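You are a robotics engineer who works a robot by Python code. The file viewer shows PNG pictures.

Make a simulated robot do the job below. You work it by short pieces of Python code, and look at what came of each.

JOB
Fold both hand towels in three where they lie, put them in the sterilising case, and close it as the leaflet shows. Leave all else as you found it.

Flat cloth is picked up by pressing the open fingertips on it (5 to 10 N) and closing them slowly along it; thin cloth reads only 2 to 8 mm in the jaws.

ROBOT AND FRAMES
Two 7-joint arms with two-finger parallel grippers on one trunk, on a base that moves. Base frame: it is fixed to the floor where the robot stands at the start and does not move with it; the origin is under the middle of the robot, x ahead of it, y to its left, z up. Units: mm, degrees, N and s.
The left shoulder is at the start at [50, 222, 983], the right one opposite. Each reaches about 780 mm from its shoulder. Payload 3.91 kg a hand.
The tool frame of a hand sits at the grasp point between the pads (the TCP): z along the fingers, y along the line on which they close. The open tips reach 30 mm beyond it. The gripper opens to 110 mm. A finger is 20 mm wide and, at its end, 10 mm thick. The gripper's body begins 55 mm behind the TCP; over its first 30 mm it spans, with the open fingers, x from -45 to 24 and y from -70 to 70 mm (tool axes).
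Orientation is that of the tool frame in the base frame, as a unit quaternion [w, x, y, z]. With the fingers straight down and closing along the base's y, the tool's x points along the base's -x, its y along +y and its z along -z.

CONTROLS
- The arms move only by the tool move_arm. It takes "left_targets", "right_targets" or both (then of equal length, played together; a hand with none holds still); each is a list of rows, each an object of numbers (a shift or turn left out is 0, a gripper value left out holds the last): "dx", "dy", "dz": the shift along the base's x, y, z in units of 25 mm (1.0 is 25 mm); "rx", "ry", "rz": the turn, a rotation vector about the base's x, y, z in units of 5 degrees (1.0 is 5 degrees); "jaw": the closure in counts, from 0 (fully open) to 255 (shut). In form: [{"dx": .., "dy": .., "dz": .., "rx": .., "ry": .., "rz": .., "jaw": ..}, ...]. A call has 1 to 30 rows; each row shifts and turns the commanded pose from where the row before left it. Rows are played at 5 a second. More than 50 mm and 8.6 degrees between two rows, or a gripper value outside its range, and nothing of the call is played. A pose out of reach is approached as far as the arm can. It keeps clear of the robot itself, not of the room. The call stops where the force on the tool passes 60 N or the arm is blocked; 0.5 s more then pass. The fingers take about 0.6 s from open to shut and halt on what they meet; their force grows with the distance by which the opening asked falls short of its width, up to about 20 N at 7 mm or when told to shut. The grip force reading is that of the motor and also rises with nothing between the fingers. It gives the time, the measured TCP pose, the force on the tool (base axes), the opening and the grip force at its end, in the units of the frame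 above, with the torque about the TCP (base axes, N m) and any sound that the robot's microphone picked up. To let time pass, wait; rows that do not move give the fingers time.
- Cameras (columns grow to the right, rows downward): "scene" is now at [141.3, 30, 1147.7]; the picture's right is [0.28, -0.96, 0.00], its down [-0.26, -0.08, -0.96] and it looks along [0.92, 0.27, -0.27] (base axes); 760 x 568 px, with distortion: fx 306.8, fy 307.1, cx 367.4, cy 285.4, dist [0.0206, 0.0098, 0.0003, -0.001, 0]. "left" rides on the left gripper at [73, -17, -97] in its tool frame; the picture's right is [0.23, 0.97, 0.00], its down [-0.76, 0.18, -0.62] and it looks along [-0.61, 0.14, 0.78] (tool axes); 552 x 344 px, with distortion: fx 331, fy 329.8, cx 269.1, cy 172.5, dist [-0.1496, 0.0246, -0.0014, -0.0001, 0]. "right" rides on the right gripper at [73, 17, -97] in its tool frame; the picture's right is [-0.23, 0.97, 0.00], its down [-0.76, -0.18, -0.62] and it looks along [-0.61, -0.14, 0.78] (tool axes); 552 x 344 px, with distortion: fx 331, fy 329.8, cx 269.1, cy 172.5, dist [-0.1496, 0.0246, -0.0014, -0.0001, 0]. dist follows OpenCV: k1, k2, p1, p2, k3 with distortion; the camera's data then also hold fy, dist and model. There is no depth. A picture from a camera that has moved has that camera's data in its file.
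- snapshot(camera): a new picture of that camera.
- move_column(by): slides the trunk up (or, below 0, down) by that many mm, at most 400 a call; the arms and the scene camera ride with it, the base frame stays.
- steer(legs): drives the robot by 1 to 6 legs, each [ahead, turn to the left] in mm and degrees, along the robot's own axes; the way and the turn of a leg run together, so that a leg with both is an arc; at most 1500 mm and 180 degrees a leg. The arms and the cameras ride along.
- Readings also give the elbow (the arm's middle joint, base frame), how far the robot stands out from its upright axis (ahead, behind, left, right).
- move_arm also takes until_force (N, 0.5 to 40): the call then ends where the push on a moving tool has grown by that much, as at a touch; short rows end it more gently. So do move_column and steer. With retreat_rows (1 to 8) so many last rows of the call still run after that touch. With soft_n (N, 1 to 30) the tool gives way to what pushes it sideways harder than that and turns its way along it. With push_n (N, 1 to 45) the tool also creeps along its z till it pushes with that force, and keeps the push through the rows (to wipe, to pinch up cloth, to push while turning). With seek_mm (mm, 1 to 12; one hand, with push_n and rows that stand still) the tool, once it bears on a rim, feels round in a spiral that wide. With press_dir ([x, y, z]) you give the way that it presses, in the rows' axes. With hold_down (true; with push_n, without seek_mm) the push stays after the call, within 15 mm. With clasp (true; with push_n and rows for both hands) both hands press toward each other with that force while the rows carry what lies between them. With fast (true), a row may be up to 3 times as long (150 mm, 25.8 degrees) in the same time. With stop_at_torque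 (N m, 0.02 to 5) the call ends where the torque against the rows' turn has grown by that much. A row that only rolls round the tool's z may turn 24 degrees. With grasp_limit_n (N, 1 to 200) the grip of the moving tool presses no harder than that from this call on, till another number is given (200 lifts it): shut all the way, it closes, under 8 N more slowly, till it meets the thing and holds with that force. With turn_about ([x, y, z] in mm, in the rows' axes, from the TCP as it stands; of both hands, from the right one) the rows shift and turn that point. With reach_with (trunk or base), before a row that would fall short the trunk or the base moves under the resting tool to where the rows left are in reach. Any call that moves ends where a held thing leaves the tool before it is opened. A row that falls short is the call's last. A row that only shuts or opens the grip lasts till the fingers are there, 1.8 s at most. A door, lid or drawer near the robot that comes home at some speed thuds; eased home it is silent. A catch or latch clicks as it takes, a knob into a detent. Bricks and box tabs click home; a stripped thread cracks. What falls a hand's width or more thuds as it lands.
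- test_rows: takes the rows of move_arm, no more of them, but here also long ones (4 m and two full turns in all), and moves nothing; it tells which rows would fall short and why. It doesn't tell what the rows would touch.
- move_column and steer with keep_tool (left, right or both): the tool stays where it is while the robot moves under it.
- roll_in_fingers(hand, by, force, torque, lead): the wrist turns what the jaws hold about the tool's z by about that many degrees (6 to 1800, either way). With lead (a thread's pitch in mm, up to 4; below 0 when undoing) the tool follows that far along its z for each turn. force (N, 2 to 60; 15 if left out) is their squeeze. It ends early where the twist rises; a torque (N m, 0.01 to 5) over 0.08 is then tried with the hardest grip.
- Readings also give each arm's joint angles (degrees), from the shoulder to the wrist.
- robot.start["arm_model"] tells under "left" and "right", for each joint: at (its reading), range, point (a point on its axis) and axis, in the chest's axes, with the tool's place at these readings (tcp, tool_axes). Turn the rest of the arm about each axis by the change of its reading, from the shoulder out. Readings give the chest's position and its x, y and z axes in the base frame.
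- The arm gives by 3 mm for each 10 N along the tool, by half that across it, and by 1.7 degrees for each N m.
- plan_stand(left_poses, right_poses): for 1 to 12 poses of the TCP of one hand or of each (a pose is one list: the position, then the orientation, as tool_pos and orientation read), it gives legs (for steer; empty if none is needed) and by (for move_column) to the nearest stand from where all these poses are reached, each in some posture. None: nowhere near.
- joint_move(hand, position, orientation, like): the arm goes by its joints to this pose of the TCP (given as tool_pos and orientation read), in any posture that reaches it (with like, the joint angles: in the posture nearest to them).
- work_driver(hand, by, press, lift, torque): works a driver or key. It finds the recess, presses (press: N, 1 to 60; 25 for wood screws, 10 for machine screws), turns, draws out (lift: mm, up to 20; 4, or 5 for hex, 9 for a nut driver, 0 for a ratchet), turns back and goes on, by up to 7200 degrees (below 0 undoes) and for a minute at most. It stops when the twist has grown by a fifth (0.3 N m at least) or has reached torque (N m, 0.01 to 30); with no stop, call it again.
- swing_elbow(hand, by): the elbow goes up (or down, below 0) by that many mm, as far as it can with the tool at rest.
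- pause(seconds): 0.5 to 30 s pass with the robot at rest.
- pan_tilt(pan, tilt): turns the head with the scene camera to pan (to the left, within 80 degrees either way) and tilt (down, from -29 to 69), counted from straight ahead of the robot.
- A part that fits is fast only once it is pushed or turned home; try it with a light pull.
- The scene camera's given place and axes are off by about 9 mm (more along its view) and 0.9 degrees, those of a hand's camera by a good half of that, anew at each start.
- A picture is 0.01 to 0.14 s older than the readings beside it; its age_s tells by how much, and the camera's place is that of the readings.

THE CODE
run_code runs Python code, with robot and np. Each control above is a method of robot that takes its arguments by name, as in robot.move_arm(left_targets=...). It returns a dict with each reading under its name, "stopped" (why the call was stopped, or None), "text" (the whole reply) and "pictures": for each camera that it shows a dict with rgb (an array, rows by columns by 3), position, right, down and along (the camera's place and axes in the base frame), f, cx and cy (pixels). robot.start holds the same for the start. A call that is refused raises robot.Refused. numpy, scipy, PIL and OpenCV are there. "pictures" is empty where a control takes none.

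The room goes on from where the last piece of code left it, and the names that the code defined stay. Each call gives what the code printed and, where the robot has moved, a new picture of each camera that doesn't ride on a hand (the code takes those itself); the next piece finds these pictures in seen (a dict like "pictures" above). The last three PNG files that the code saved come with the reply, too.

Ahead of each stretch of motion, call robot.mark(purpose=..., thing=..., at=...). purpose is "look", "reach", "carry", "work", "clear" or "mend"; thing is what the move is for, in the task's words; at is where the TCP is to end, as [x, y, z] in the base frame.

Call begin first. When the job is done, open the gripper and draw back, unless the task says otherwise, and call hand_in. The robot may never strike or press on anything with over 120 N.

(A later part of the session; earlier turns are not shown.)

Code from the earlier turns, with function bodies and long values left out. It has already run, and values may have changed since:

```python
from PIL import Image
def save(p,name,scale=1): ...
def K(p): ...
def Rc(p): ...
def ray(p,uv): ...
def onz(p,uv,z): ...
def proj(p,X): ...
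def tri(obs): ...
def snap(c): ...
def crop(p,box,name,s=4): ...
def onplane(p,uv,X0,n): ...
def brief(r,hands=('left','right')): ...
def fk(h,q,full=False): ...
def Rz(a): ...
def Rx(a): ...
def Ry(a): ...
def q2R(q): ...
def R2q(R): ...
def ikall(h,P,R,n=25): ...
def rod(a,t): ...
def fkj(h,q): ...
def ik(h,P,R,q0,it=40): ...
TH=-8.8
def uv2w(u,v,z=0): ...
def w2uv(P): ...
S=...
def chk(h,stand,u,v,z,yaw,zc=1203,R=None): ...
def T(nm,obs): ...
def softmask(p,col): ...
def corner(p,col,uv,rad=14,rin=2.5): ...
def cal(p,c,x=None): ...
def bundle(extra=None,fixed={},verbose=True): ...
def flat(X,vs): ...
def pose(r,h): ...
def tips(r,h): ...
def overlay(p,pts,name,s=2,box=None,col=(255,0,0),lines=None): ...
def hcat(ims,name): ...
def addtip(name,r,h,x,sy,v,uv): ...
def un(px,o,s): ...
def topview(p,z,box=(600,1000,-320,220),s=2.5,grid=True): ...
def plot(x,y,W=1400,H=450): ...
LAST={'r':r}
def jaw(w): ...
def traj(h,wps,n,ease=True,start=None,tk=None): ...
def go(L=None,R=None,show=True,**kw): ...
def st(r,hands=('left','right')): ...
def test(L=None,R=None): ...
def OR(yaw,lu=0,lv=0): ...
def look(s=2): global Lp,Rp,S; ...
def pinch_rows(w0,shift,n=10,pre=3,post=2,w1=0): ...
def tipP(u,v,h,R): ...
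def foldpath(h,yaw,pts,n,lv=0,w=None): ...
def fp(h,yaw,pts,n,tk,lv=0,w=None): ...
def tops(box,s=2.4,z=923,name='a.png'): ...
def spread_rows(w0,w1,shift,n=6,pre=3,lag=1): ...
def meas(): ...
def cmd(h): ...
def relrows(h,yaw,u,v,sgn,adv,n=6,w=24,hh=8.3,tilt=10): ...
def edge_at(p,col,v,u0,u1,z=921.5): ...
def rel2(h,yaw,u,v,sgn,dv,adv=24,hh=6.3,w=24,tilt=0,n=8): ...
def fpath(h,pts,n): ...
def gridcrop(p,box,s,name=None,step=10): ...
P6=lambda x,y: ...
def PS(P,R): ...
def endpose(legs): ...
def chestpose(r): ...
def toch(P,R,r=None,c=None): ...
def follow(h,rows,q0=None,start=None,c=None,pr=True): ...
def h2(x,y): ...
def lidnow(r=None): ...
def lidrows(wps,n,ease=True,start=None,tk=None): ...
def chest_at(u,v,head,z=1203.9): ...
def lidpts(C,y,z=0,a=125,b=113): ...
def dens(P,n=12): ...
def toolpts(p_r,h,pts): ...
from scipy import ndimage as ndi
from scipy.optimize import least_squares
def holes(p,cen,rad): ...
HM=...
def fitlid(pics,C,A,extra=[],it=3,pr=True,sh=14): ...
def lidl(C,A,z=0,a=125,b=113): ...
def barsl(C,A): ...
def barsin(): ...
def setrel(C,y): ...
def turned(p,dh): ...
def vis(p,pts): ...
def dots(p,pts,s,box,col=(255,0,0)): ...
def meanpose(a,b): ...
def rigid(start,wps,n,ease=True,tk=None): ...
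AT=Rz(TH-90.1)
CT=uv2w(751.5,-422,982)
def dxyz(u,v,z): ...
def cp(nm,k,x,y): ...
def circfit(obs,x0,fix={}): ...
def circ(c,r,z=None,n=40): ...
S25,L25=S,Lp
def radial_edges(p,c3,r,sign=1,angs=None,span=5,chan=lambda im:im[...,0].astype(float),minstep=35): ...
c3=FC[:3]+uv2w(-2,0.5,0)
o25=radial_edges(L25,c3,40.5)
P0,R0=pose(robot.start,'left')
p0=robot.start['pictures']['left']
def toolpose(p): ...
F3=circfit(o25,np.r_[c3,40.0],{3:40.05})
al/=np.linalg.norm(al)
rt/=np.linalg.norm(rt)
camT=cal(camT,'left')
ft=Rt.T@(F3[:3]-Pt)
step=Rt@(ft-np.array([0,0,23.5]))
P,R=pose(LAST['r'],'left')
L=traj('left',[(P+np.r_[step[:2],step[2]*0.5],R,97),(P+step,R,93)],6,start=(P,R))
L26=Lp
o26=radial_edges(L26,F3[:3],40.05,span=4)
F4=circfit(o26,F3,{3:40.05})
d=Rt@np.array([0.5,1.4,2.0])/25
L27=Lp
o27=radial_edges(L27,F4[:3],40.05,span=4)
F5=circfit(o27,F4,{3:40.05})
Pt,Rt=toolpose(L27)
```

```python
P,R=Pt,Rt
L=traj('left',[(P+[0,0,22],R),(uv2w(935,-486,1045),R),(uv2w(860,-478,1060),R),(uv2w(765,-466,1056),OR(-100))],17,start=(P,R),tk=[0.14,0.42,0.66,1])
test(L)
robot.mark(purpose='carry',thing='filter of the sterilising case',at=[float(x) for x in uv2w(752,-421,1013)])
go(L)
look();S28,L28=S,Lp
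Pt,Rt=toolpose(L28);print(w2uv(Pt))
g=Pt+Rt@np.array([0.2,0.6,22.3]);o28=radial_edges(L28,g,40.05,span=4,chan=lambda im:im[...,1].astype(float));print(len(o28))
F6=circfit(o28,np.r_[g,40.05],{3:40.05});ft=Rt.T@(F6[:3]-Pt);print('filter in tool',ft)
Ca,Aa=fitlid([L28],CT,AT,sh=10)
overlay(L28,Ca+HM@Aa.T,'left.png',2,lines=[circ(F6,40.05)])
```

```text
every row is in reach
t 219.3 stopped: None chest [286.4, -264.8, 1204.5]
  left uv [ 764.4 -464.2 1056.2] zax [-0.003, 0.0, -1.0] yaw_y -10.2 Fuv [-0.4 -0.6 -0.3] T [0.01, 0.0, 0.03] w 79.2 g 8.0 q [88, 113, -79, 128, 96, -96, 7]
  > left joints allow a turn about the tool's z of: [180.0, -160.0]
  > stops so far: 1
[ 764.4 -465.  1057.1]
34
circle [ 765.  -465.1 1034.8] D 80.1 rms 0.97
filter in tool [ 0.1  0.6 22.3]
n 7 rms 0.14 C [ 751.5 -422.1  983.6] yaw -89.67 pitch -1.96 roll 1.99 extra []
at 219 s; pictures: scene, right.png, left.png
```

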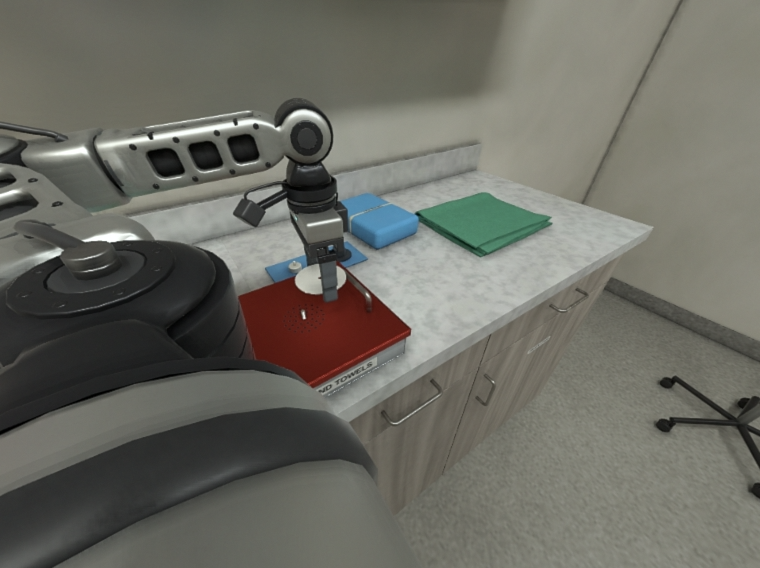

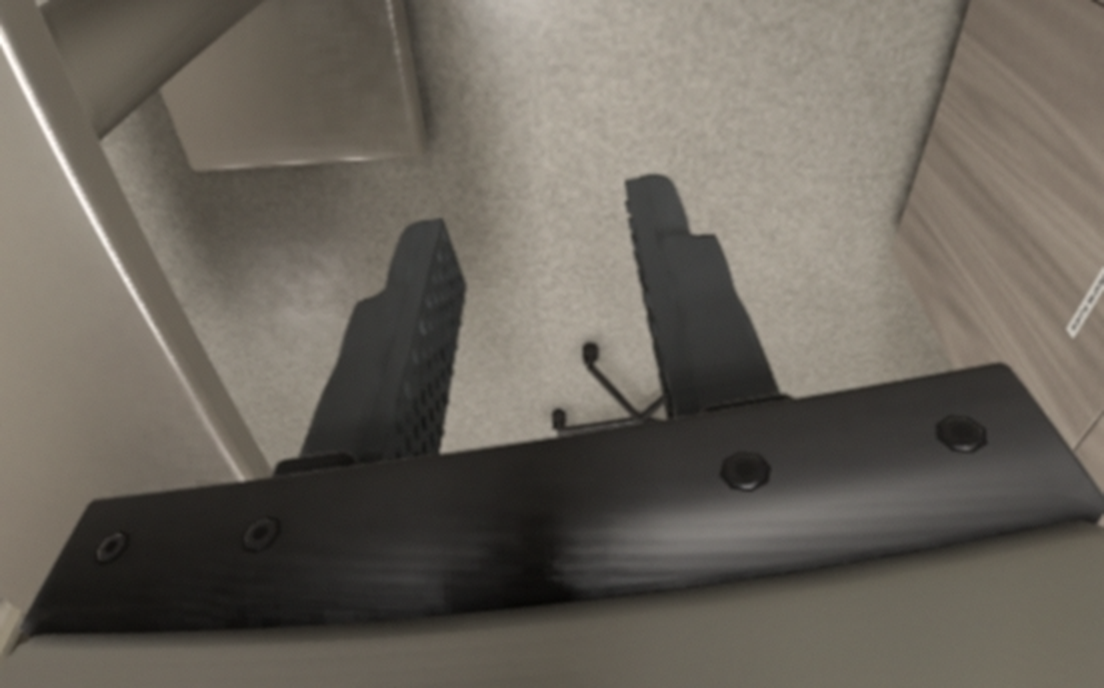

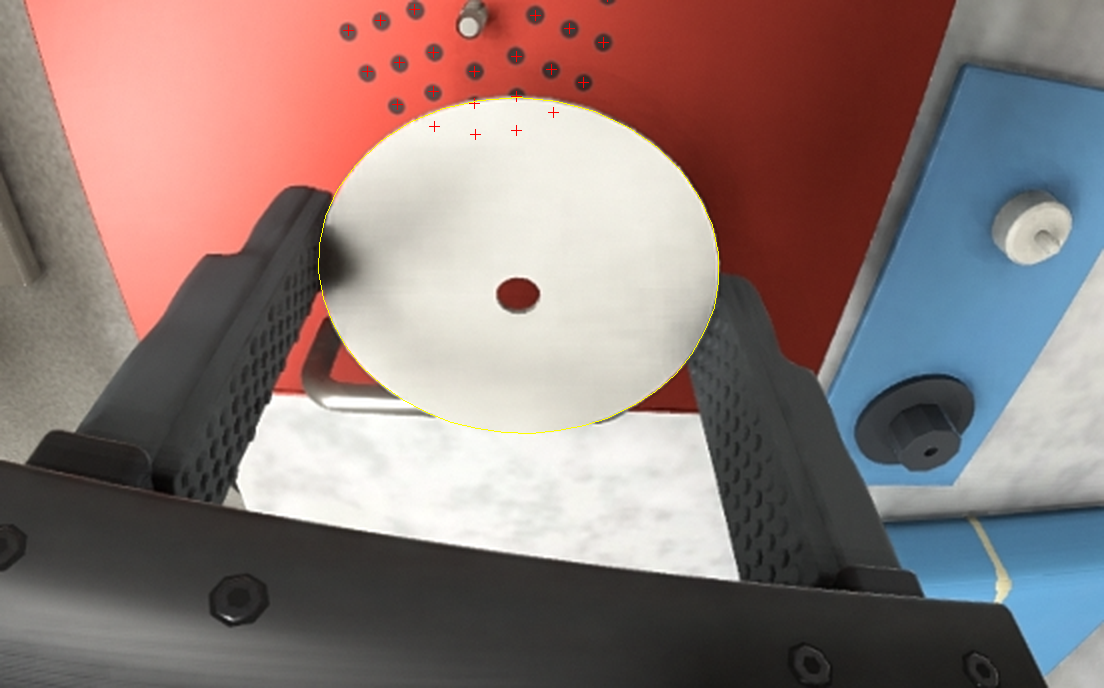

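```python
def fitlid_level(p,C,yaw,px):
    def f(x):
        pm=proj(p,x[:3]+HM@Rz(TH+x[3]).T);return np.concatenate([pm[np.linalg.norm(pm-c,axis=1).argmin()]-c for c in px])
    s=least_squares(f,np.r_[C,yaw],loss='soft_l1');print('level fit',len(px),w2uv(s.x[:3]),s.x[3].round(2),np.sqrt(np.mean(s.fun**2)).round(2));return s.x[:3]
def holes2(p,C,yaw,rad=5):
    im=p['rgb'].astype(float)[...,0];out=[]
    for c in proj(p,C+HM@Rz(TH+yaw).T):
        x,y=int(round(c[0])),int(round(c[1]))
        if x<9 or y<7 or x>542 or y>334: continue
        w=im[y-7:y+8,x-8:x+9];g=p['rgb'][y-7:y+8,x-8:x+9].astype(float)
        bg=np.median(np.r_[w[0],w[-1],w[:,0],w[:,-1]])
        if (g[...,1]>0.75*g[...,0])[g[...,0]>0.7*bg].mean()>0.02: continue
        d=np.clip(bg-w-0.25*bg,0,None);lab,n=ndi.label(d>0)
        if lab[7,8]==0: continue
        m=lab==lab[7,8]
        if m[0].any() or m[-1].any() or m[:,0].any() or m[:,-1].any(): continue
        yy,xx=np.nonzero(m);out.append([x-8+(d[m]*xx).sum()/d[m].sum(),y-7+(d[m]*yy).sum()/d[m].sum()])
    return np.array(out)
Cl=fitlid_level(L28,Ca,-90,holes2(L28,Ca,-89.8))
pin=onz(L28,[h2(468,27)],Cl[2]+15.7)[0];print('pin top',w2uv(pin))
hole=onz(L28,[h2(518,295)],F6[2]-0.5)[0];print('hole',w2uv(hole),w2uv(F6[:3]))
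hw=np.linalg.norm(np.diff(onz(L28,[h2(496,295),h2(540,295)],F6[2]),axis=0));pw=np.linalg.norm(np.diff(onz(L28,[h2(455,24),h2(482,24)],pin[2]),axis=0));print('hole D',hw,'pin D',pw)
tgt=np.r_[(pin[:2]+Cl[:2])/2,Cl[2]+15.7+4.5];src=np.r_[(hole[:2]+F6[:2])/2,F6[2]];step=tgt-src;print(w2uv(step))
P,R=Pt,Rt
L=traj('left',[(P+np.r_[step[:2]*0.95,step[2]*0.6],R),(P+step,R)],7,start=(P,R))
robot.mark(purpose='carry',thing='filter of the sterilising case',at=[float(x) for x in uv2w(752,-421,1013)])
go(L)
look();S29,L29=S,Lp
hcat([Image.fromarray(L29['rgb']).crop((229,118,289,178)).resize((720,720),Image.BICUBIC),Image.fromarray(S29['rgb']).crop((265,270,355,360)).resize((720,720),Image.BICUBIC)],'a.png')
```

```text
level fit 14 [ 751.6 -422.4  982.7] -89.89 0.2
pin top [ 751.6 -422.3  998.4]
hole [ 765.  -465.4 1034.3] [ 765.  -465.1 1034.8]
hole D 8.826478167726762 pin D 5.6586764861667405
[-13.4  42.9 -31.8]
t 221.1 stopped: None chest [287.0, -265.9, 1203.9]
  left uv [ 751.3 -423.9 1025. ] zax [-0.003, 0.0, -1.0] yaw_y -10.2 Fuv [0.4 0.2 0.3] T [-0.02, -0.03, 0.02] w 79.2 g 7.1 q [87, 122, -86, 136, 92, -90, 6]
  > left joints allow a turn about the tool's z of: [170.0, -160.0]
  > stops so far: 1
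at 221 s; pictures: scene, left.png, right.png, a.png
```

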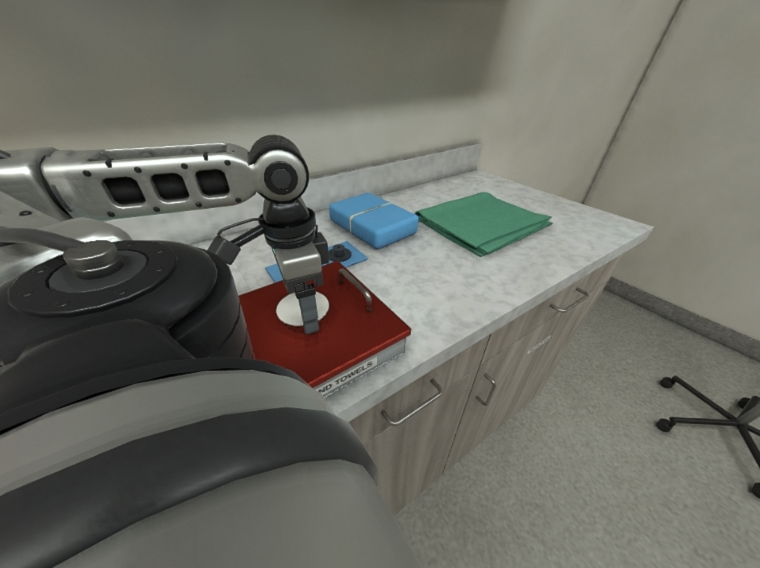

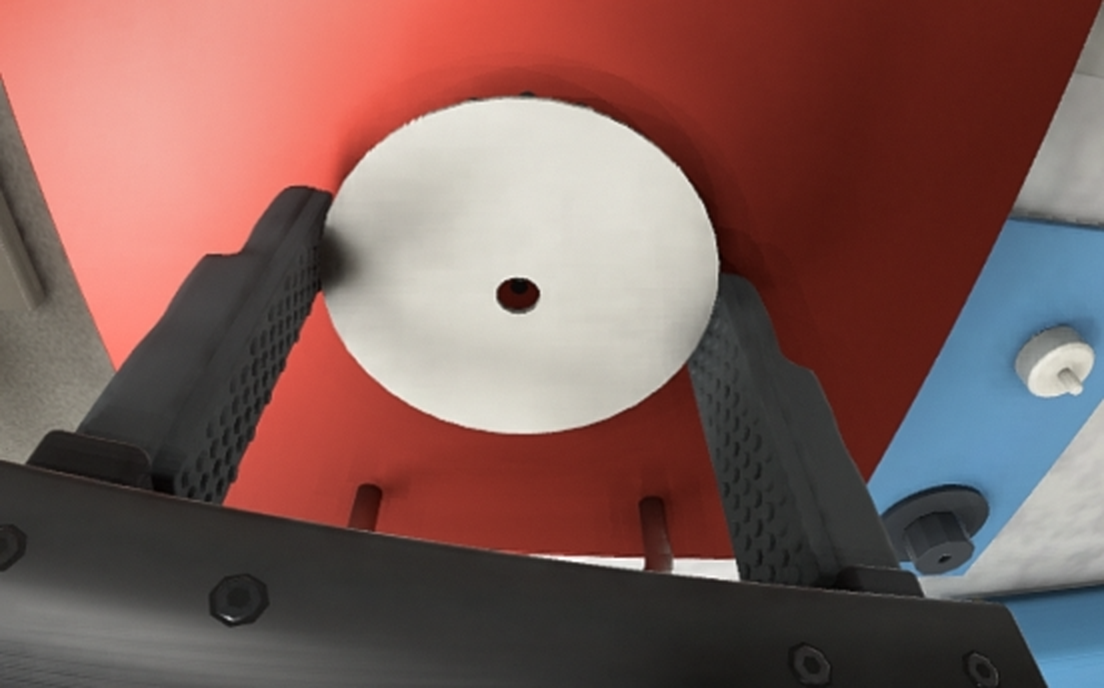

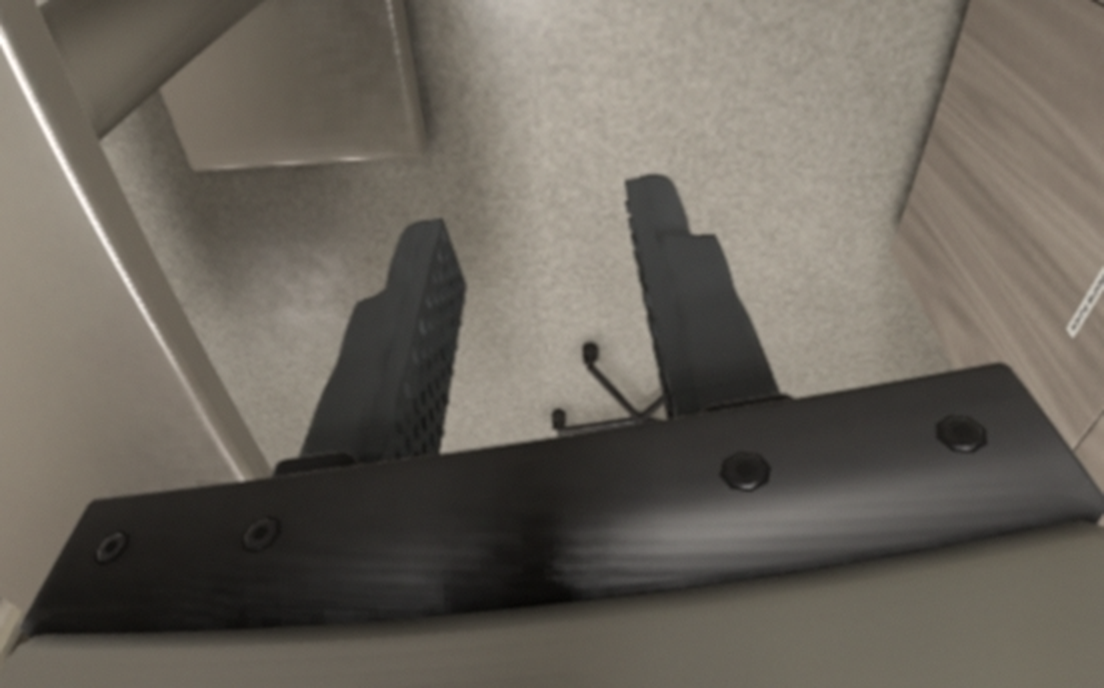

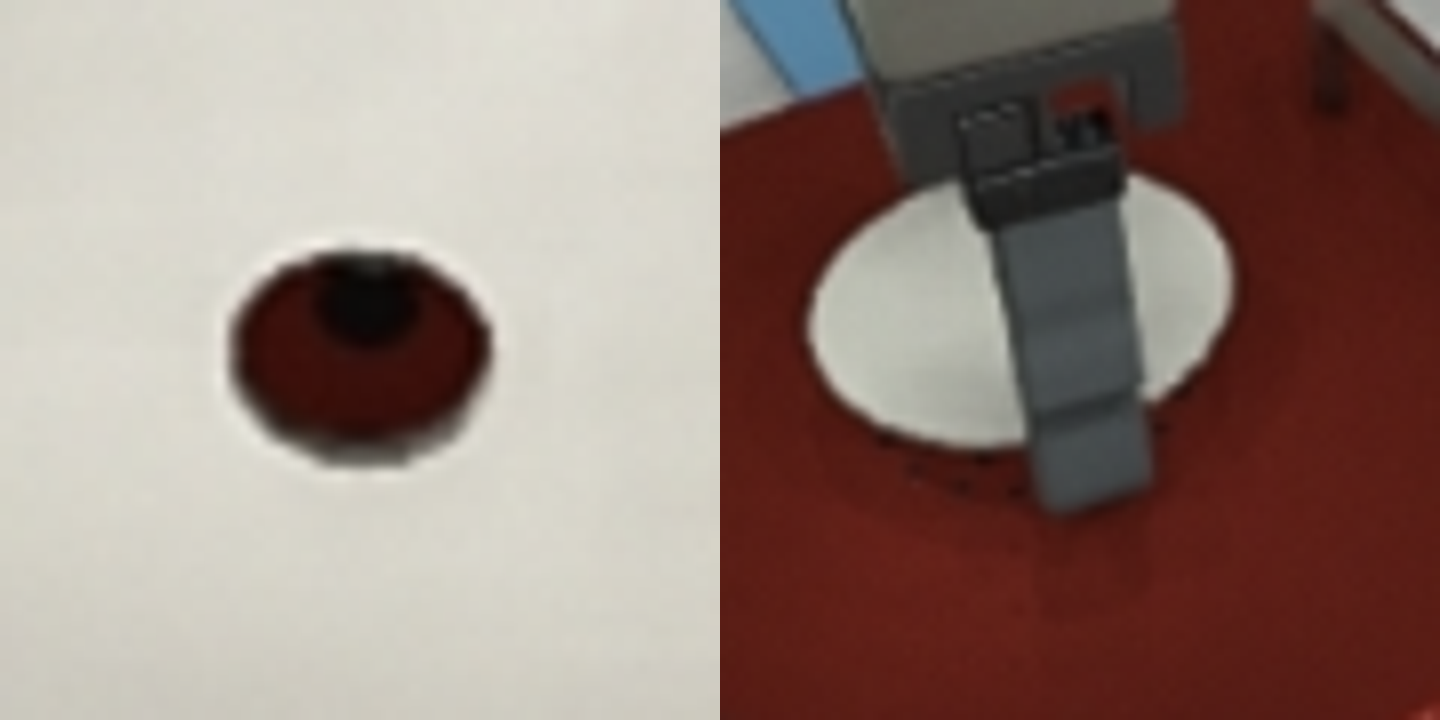

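```python
Pt,Rt=toolpose(L29);print(w2uv(Pt))
A90=Rz(TH-89.9)
def posts(C,A): return [np.array([C+A@np.array([sx*94,sy*44,0])+4.3*np.array([np.cos(a),np.sin(a),0]) for a in np.linspace(0,6.3,20)]) for sx in(1,-1) for sy in(1,-1)]
def show(p,C,name):
    ln=[circ(C,2.9,C[2]+15.7)]+[circ(c,1.9) for c in C+HM@A90.T]+posts(C,A90)[:2]+[lidl(C,A90)[:12]]
    a=overlay(p,None,None,8,(220,35,310,170),lines=ln);b=overlay(p,None,None,4,(165,225,365,300),lines=ln)
    im=Image.new('RGB',(720+800,1080));im.paste(a,(0,0));im.paste(b,(720,0));return im
im=show(L29,Cl,None)
im.paste(overlay(L28,None,None,4,(145,145,345,220),lines=posts(Cl,A90)[:2]+[lidl(Cl,A90)[:12]]),(720,320))
im.paste(Image.fromarray(np.clip(L29['rgb']*3.0,0,255).astype(np.uint8)).crop((244,135,274,160)).resize((540,450),Image.BICUBIC),(720,630))
im.save('a.png')
```

```text
[ 750.9 -423.4 1024.2]
at 221 s; pictures: a.png
```

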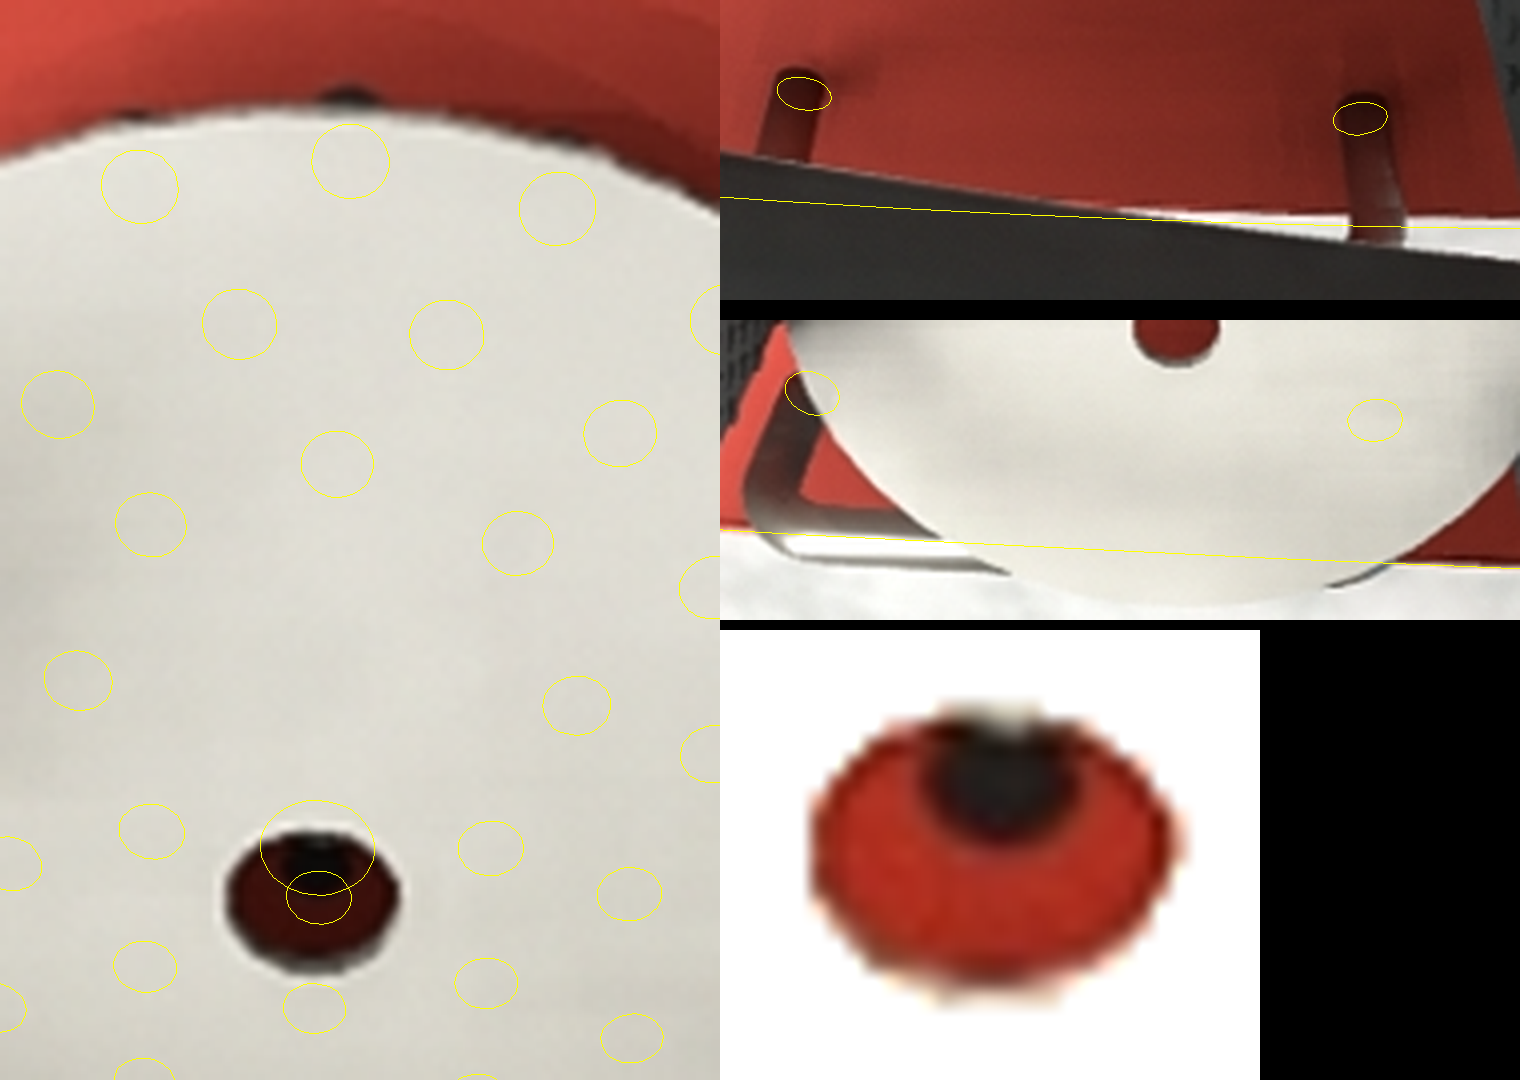

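```python
def near(px):
    pm=proj(L29,Cl+HM@A90.T);return (Cl+HM@A90.T)[np.linalg.norm(pm-px,axis=1).argmin()]
h1=near([220+350/8,35+160/8]);h2_=near([220+319/8,35+897/8])
pL=Cl+A90@np.array([94,-44,0]);pR=Cl+A90@np.array([94,44,0]);ed=Cl+A90@np.array([125,70,0])
obs=[(h1,(-0.1,-5.0),(1,1)),(h2_,(-0.3,-3.8),(1,1)),(pL,(-0.8,-2.5),(.4,.7)),(pR,(0.8,-2.5),(.4,.7)),(ed,(0,-2.7),(0,1))]
def f(d): return np.concatenate([(proj(L29,[X+d])[0]-proj(L29,[X])[0]-np.array(o))*w for X,o,w in obs])
s=least_squares(f,np.zeros(3));print(w2uv(s.x),s.fun)
s2=least_squares(lambda d:np.r_[f(d),d[2]/1.5*0.3],np.zeros(3));print(w2uv(s2.x),s2.fun)
pin29=Cl+s2.x+[0,0,15.7];hole29=Pt+Rt@(np.array([0.0,0.6,22.3]));print('pin',w2uv(pin29),'hole',w2uv(hole29),'diff',w2uv(pin29-hole29))
print(proj(L29,circ(pin29,2.85)).max(0))
```

```text
[-0.2  1.7 -0.8] [-0.1  0.1  0.1 -0.2  0.2 -0.2 -0.3 -0.1  0.   0.4]
[-0.2  1.7 -0.8] [-0.1  0.1  0.1 -0.2  0.2 -0.1 -0.3 -0.1  0.   0.4 -0.2]
pin [ 751.4 -420.6  997.7] hole [ 751.5 -423.5 1001.9] diff [-0.1  2.9 -4.2]
[266.  141.7]
at 221 s; pictures: none, as the robot has not moved
```

```python
go([dxyz(-0.1,2.2,-0.6),dxyz(0,0.9,-1.0),dict()])
look();L30=Lp;Pt,Rt=toolpose(L30);print(w2uv(Pt))
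hcat([Image.fromarray(L30['rgb']).crop((234,125,284,170)).resize((750,675),Image.BICUBIC),Image.fromarray(L30['rgb']).crop((215,30,315,70)).resize((750,300),Image.BICUBIC)],'a.png')
```

```text
t 221.8 stopped: None chest [287.0, -265.9, 1203.9]
  left uv [ 751.3 -420.2 1023.3] zax [-0.003, 0.0, -1.0] yaw_y -10.2 Fuv [-0.1 -0.6 -0.7] T [0.01, 0.04, -0.02] w 79.2 g 7.7 q [87, 123, -86, 137, 92, -90, 6]
  > left joints allow a turn about the tool's z of: [170.0, -160.0]
  > stops so far: 1
[ 750.9 -420.2 1023.5]
at 222 s; pictures: scene, left.png, right.png, a.png
```

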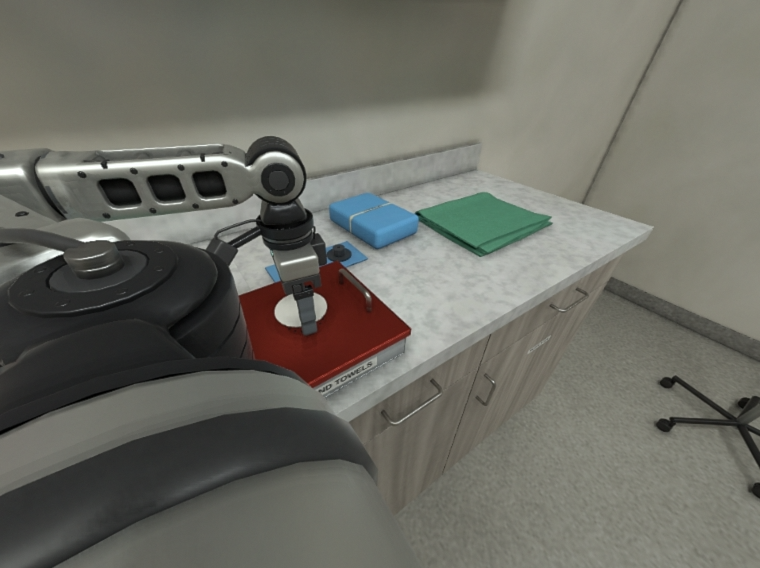

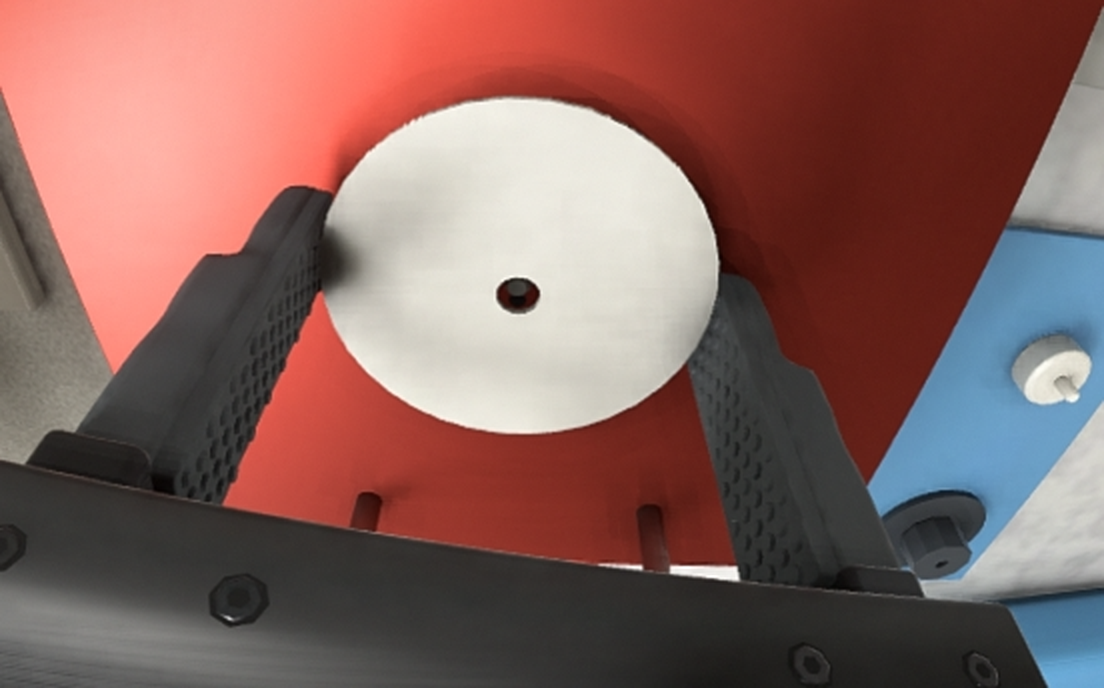

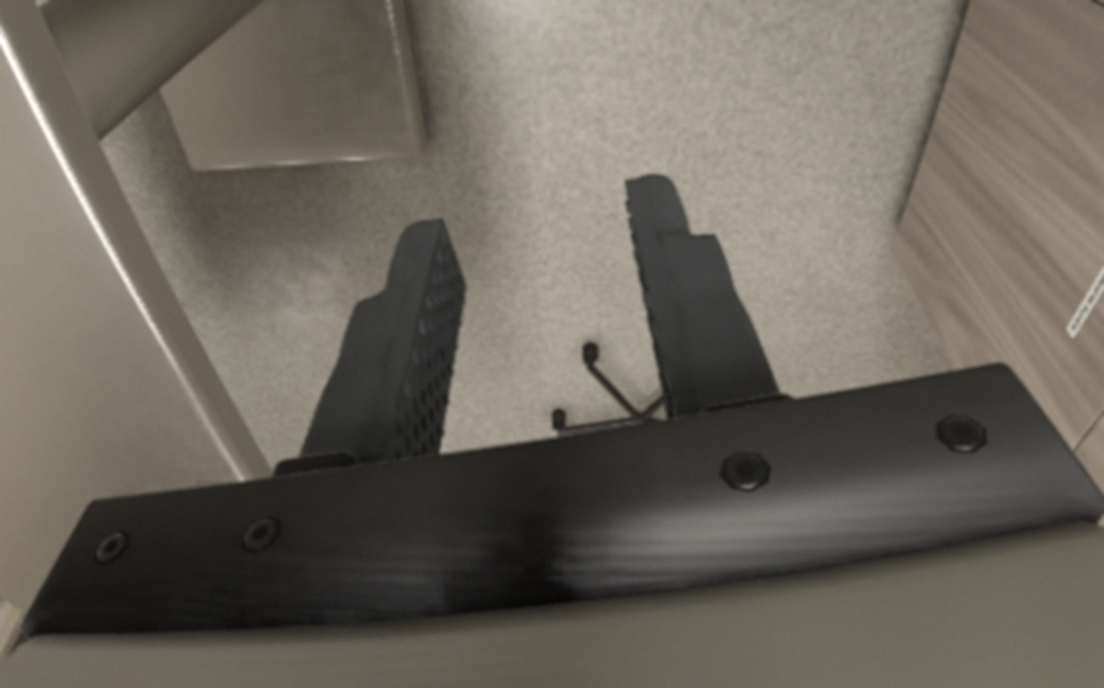

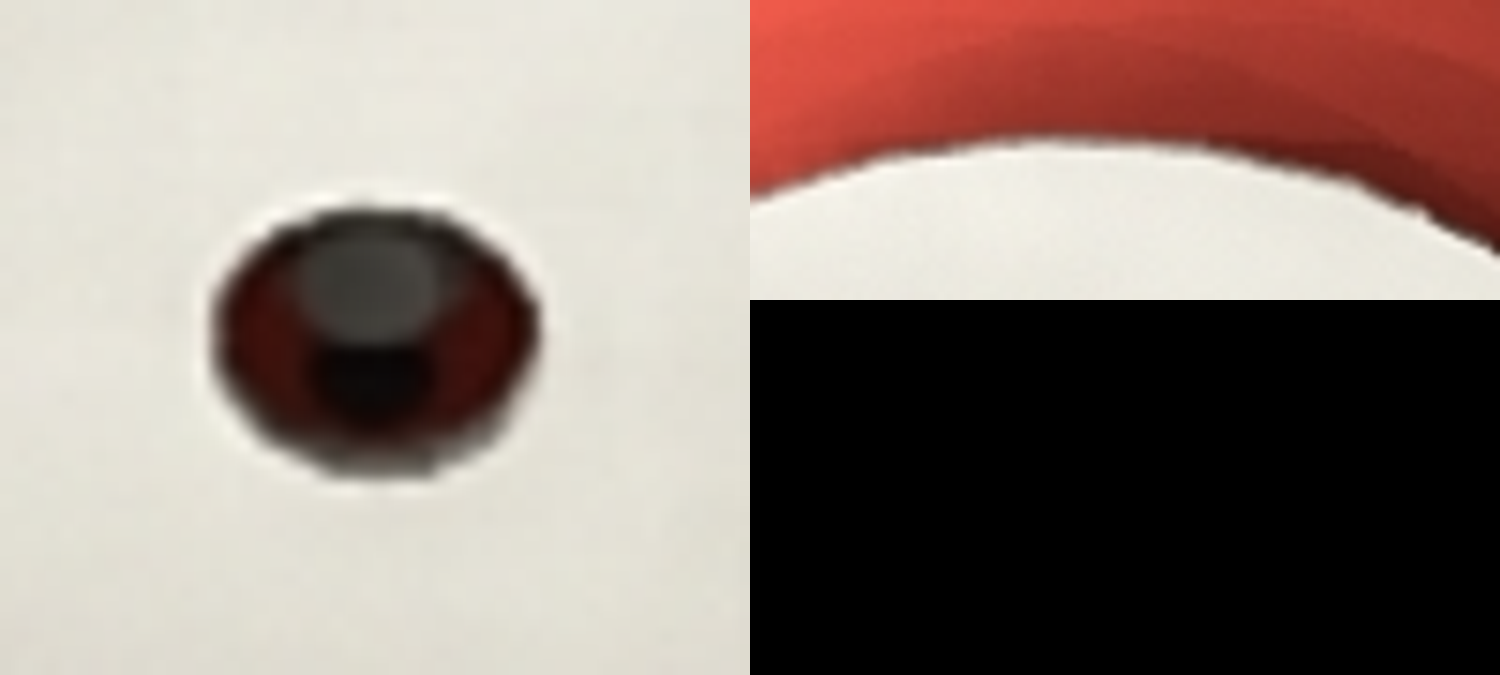

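```python
robot.mark(purpose='carry',thing='filter of the sterilising case',at=[float(x) for x in uv2w(751.3,-420.5,1013.5)])
go([dxyz(0,0,-2.4)]*4,until_force=3)
look();L31=Lp;Pt,Rt=toolpose(L31);print(w2uv(Pt))
```

```text
t 223.1 stopped: stopped in row 4 (left hand): the force on the tool changed by as much as was asked; the commanded pose now lies on the row's line, as far along as the tool got chest [286.9, -265.9, 1203.9]
  left uv [ 750.4 -417.6 1018.1] zax [-0.003, 0.0, -1.0] yaw_y -10.3 Fuv [-0.7 -1.1 -0.6] T [-0.01, -0.01, 0.01] w 79.2 g 7.4 q [87, 123, -87, 137, 92, -89, 5]
  > left joints allow a turn about the tool's z of: [170.0, -160.0]
  > stops so far: 1
  > stopped in row 4 (left hand): the force on the tool changed by as much as was asked; the commanded pose now lies on the row's line, as far along as the tool got
[ 752.1 -419.  1019. ]
at 223 s; pictures: scene, left.png, right.png
```

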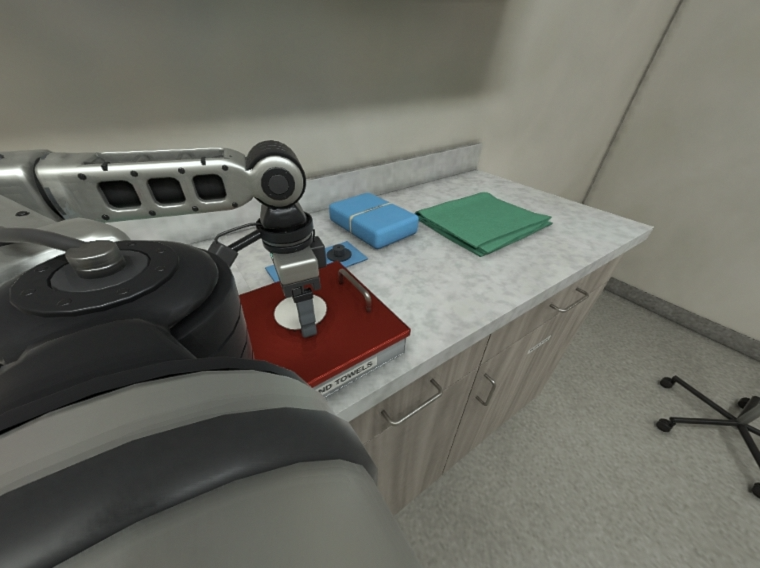

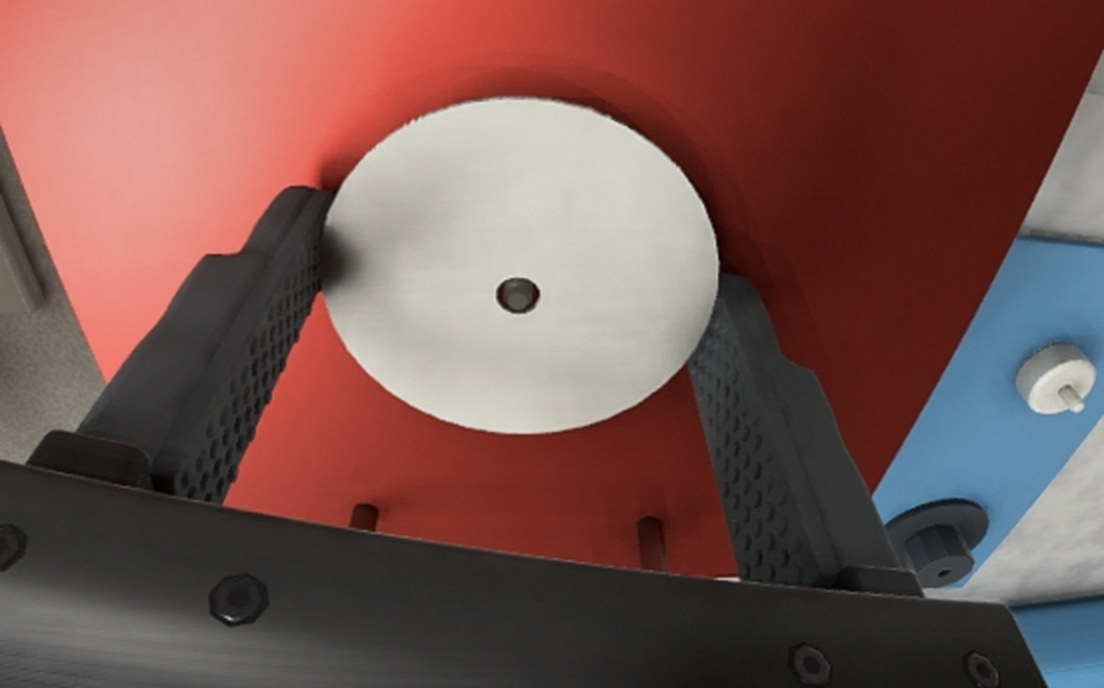

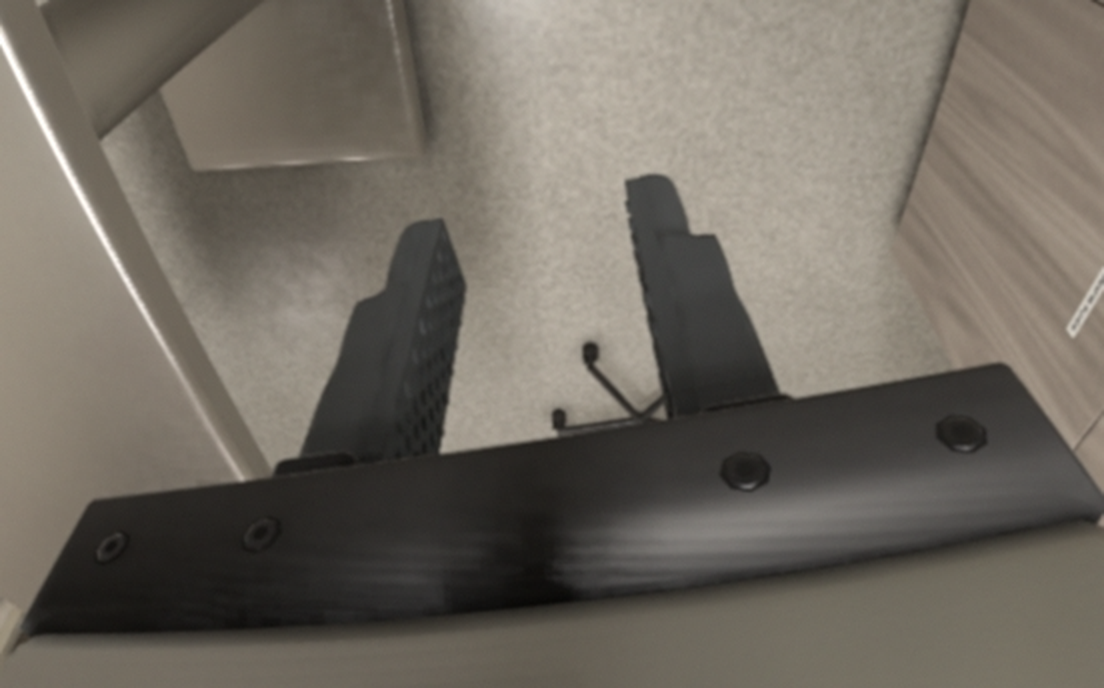

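```python
g=Pt+Rt@np.array([0.2,0.6,22.3]);o=radial_edges(L31,g,40.05,span=4,chan=lambda im:im[...,1].astype(float))
F7=circfit(o,np.r_[g,40.05],{3:40.05});print('filter in tool',Rt.T@(F7[:3]-Pt))
def br(p,box,s,k=1.0): return Image.fromarray(np.clip(p['rgb']*k,0,255).astype(np.uint8)).crop(box).resize(((box[2]-box[0])*s,(box[3]-box[1])*s),Image.BICUBIC)
hcat([br(L30,(239,130,279,166),18,1.8),br(L31,(239,130,279,166),18,1.8)],'a.png')
# how far the hand really moved, from fixed things in the pictures
ims=[br(p,(420,150,552,300),5,1.4) for p in(L30,L31)];hcat(ims,'b.png')
ims=[br(p,(165,235,375,300),7,1.6) for p in(L30,L31)];im=Image.new('RGB',(1470,910));im.paste(ims[0],(0,0));im.paste(ims[1],(0,455));im.save('c.png')
```

```text
circle [ 752.6 -419.   996.6] D 80.1 rms 0.76
filter in tool [ 0.1  0.6 22.4]
at 223 s; pictures: a.png, b.png, c.png
```

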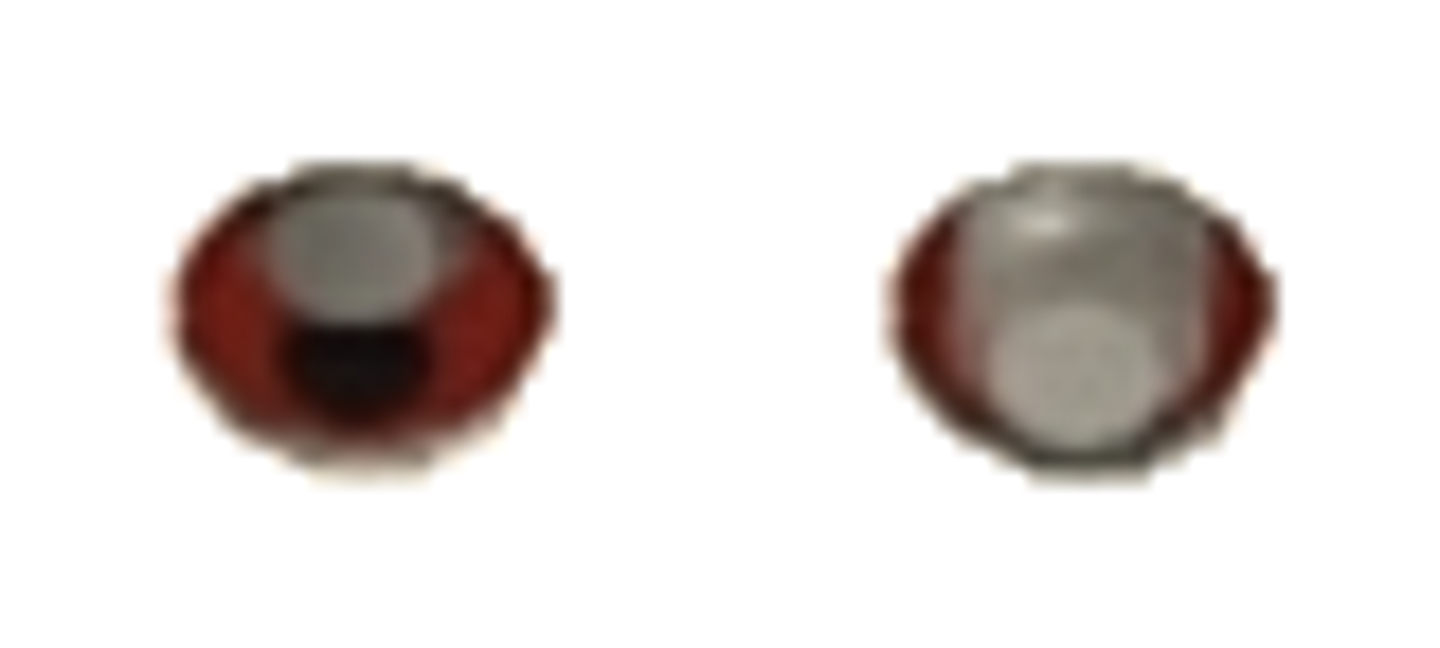

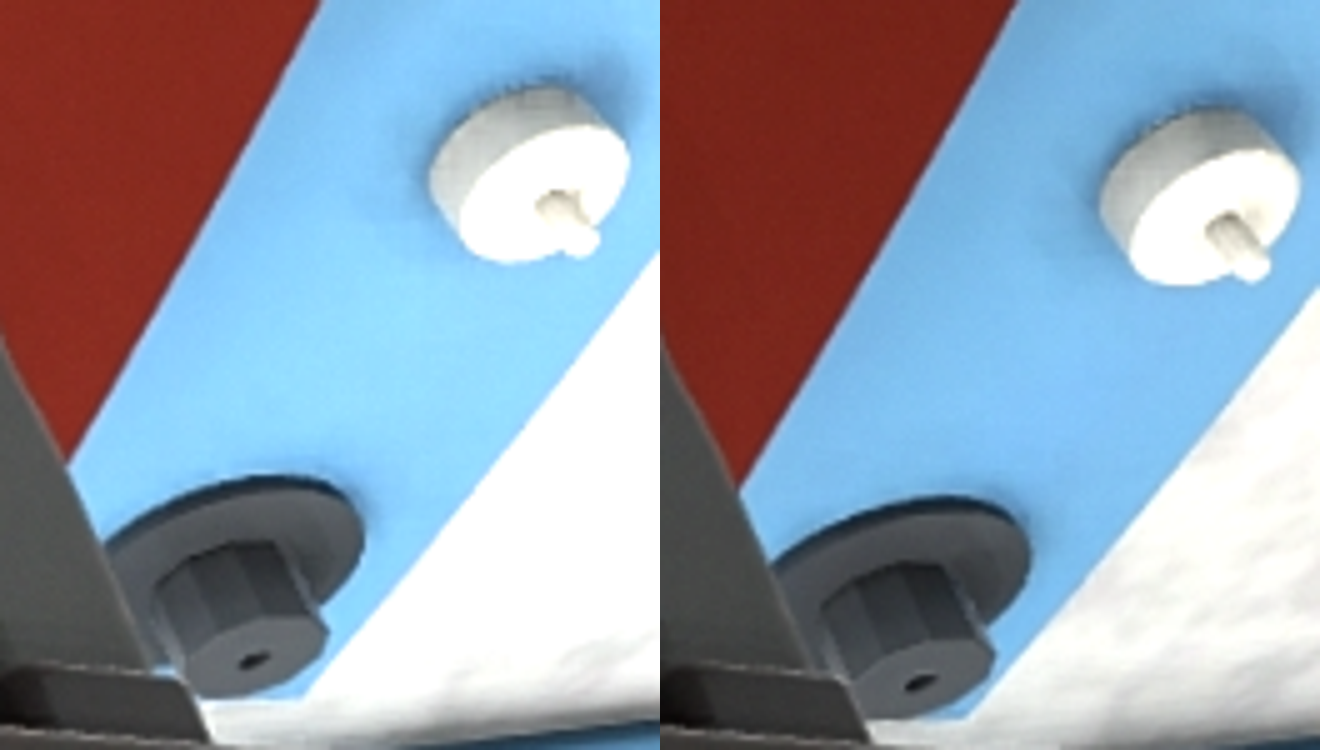

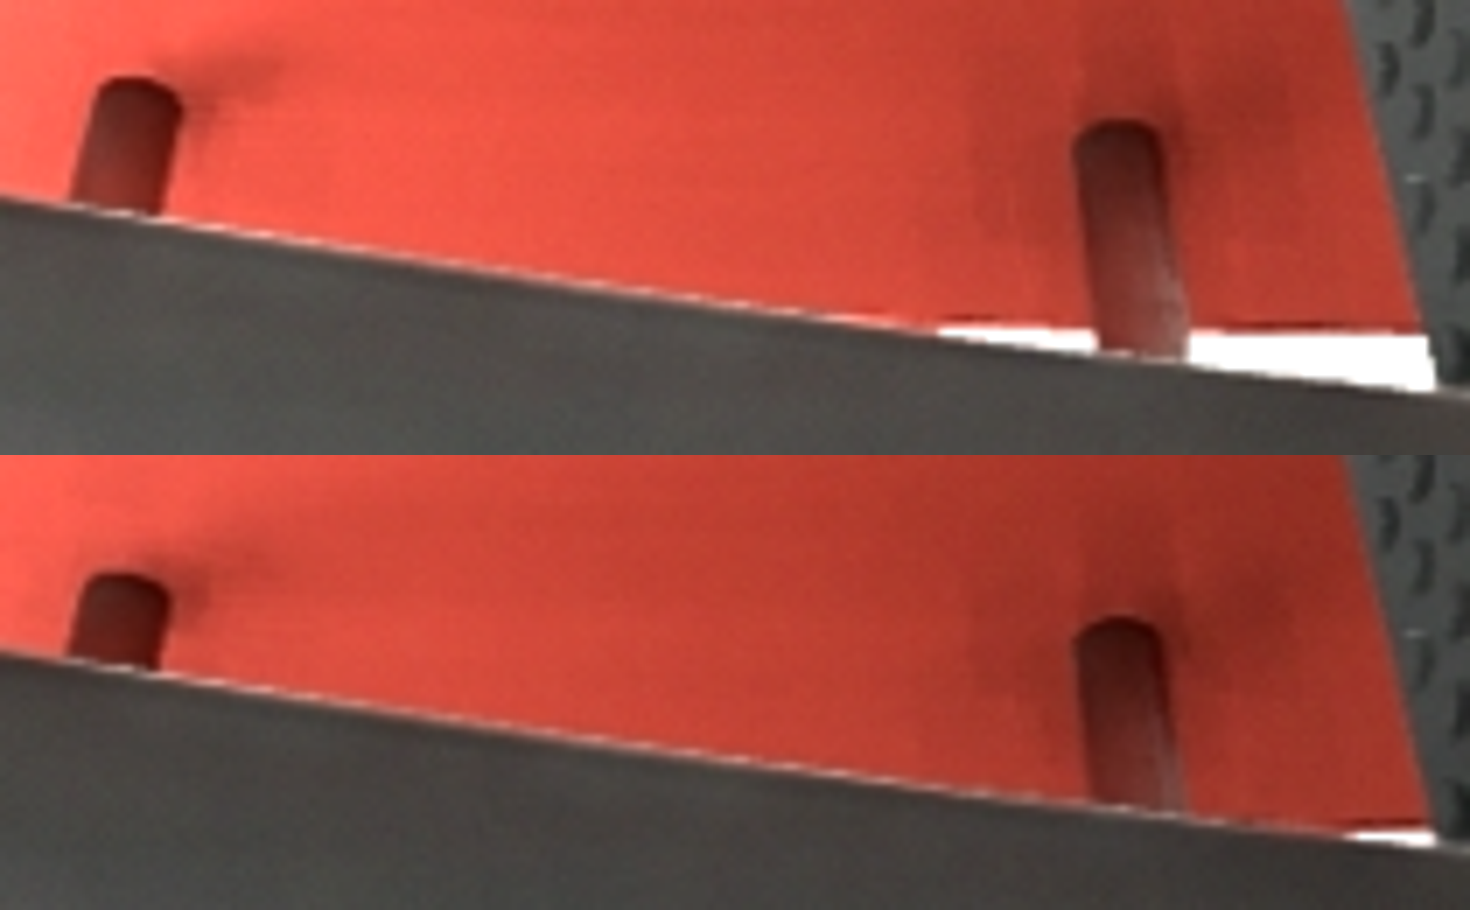

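```python
go([dxyz(0,-0.2,-1.7)]*3+[dict()],until_force=5)
look();L32=Lp;Pt,Rt=toolpose(L32);print(w2uv(Pt))
g=Pt+Rt@np.array([0.2,0.6,22.3]);o=radial_edges(L32,g,40.05,span=4,chan=lambda im:im[...,1].astype(float))
F7=circfit(o,np.r_[g,40.05],{3:40.05});print('filter in tool',Rt.T@(F7[:3]-Pt))
```

```text
t 224.2 stopped: None chest [287.0, -266.1, 1203.9]
  left uv [ 750.8 -419.8 1012.7] zax [-0.003, -0.003, -1.0] yaw_y -10.2 Fuv [ 1.2 -3.3  0.1] T [-0.04, -0.06, 0.0] w 79.2 g 7.6 q [86, 123, -88, 137, 91, -88, 6]
  > left joints allow a turn about the tool's z of: [170.0, -160.0]
  > stops so far: 1
[ 751.6 -419.6 1014.9]
circle [ 752.2 -419.7  992.5] D 80.1 rms 0.74
filter in tool [-0.   0.6 22.4]
at 224 s; pictures: scene, left.png, right.png
```

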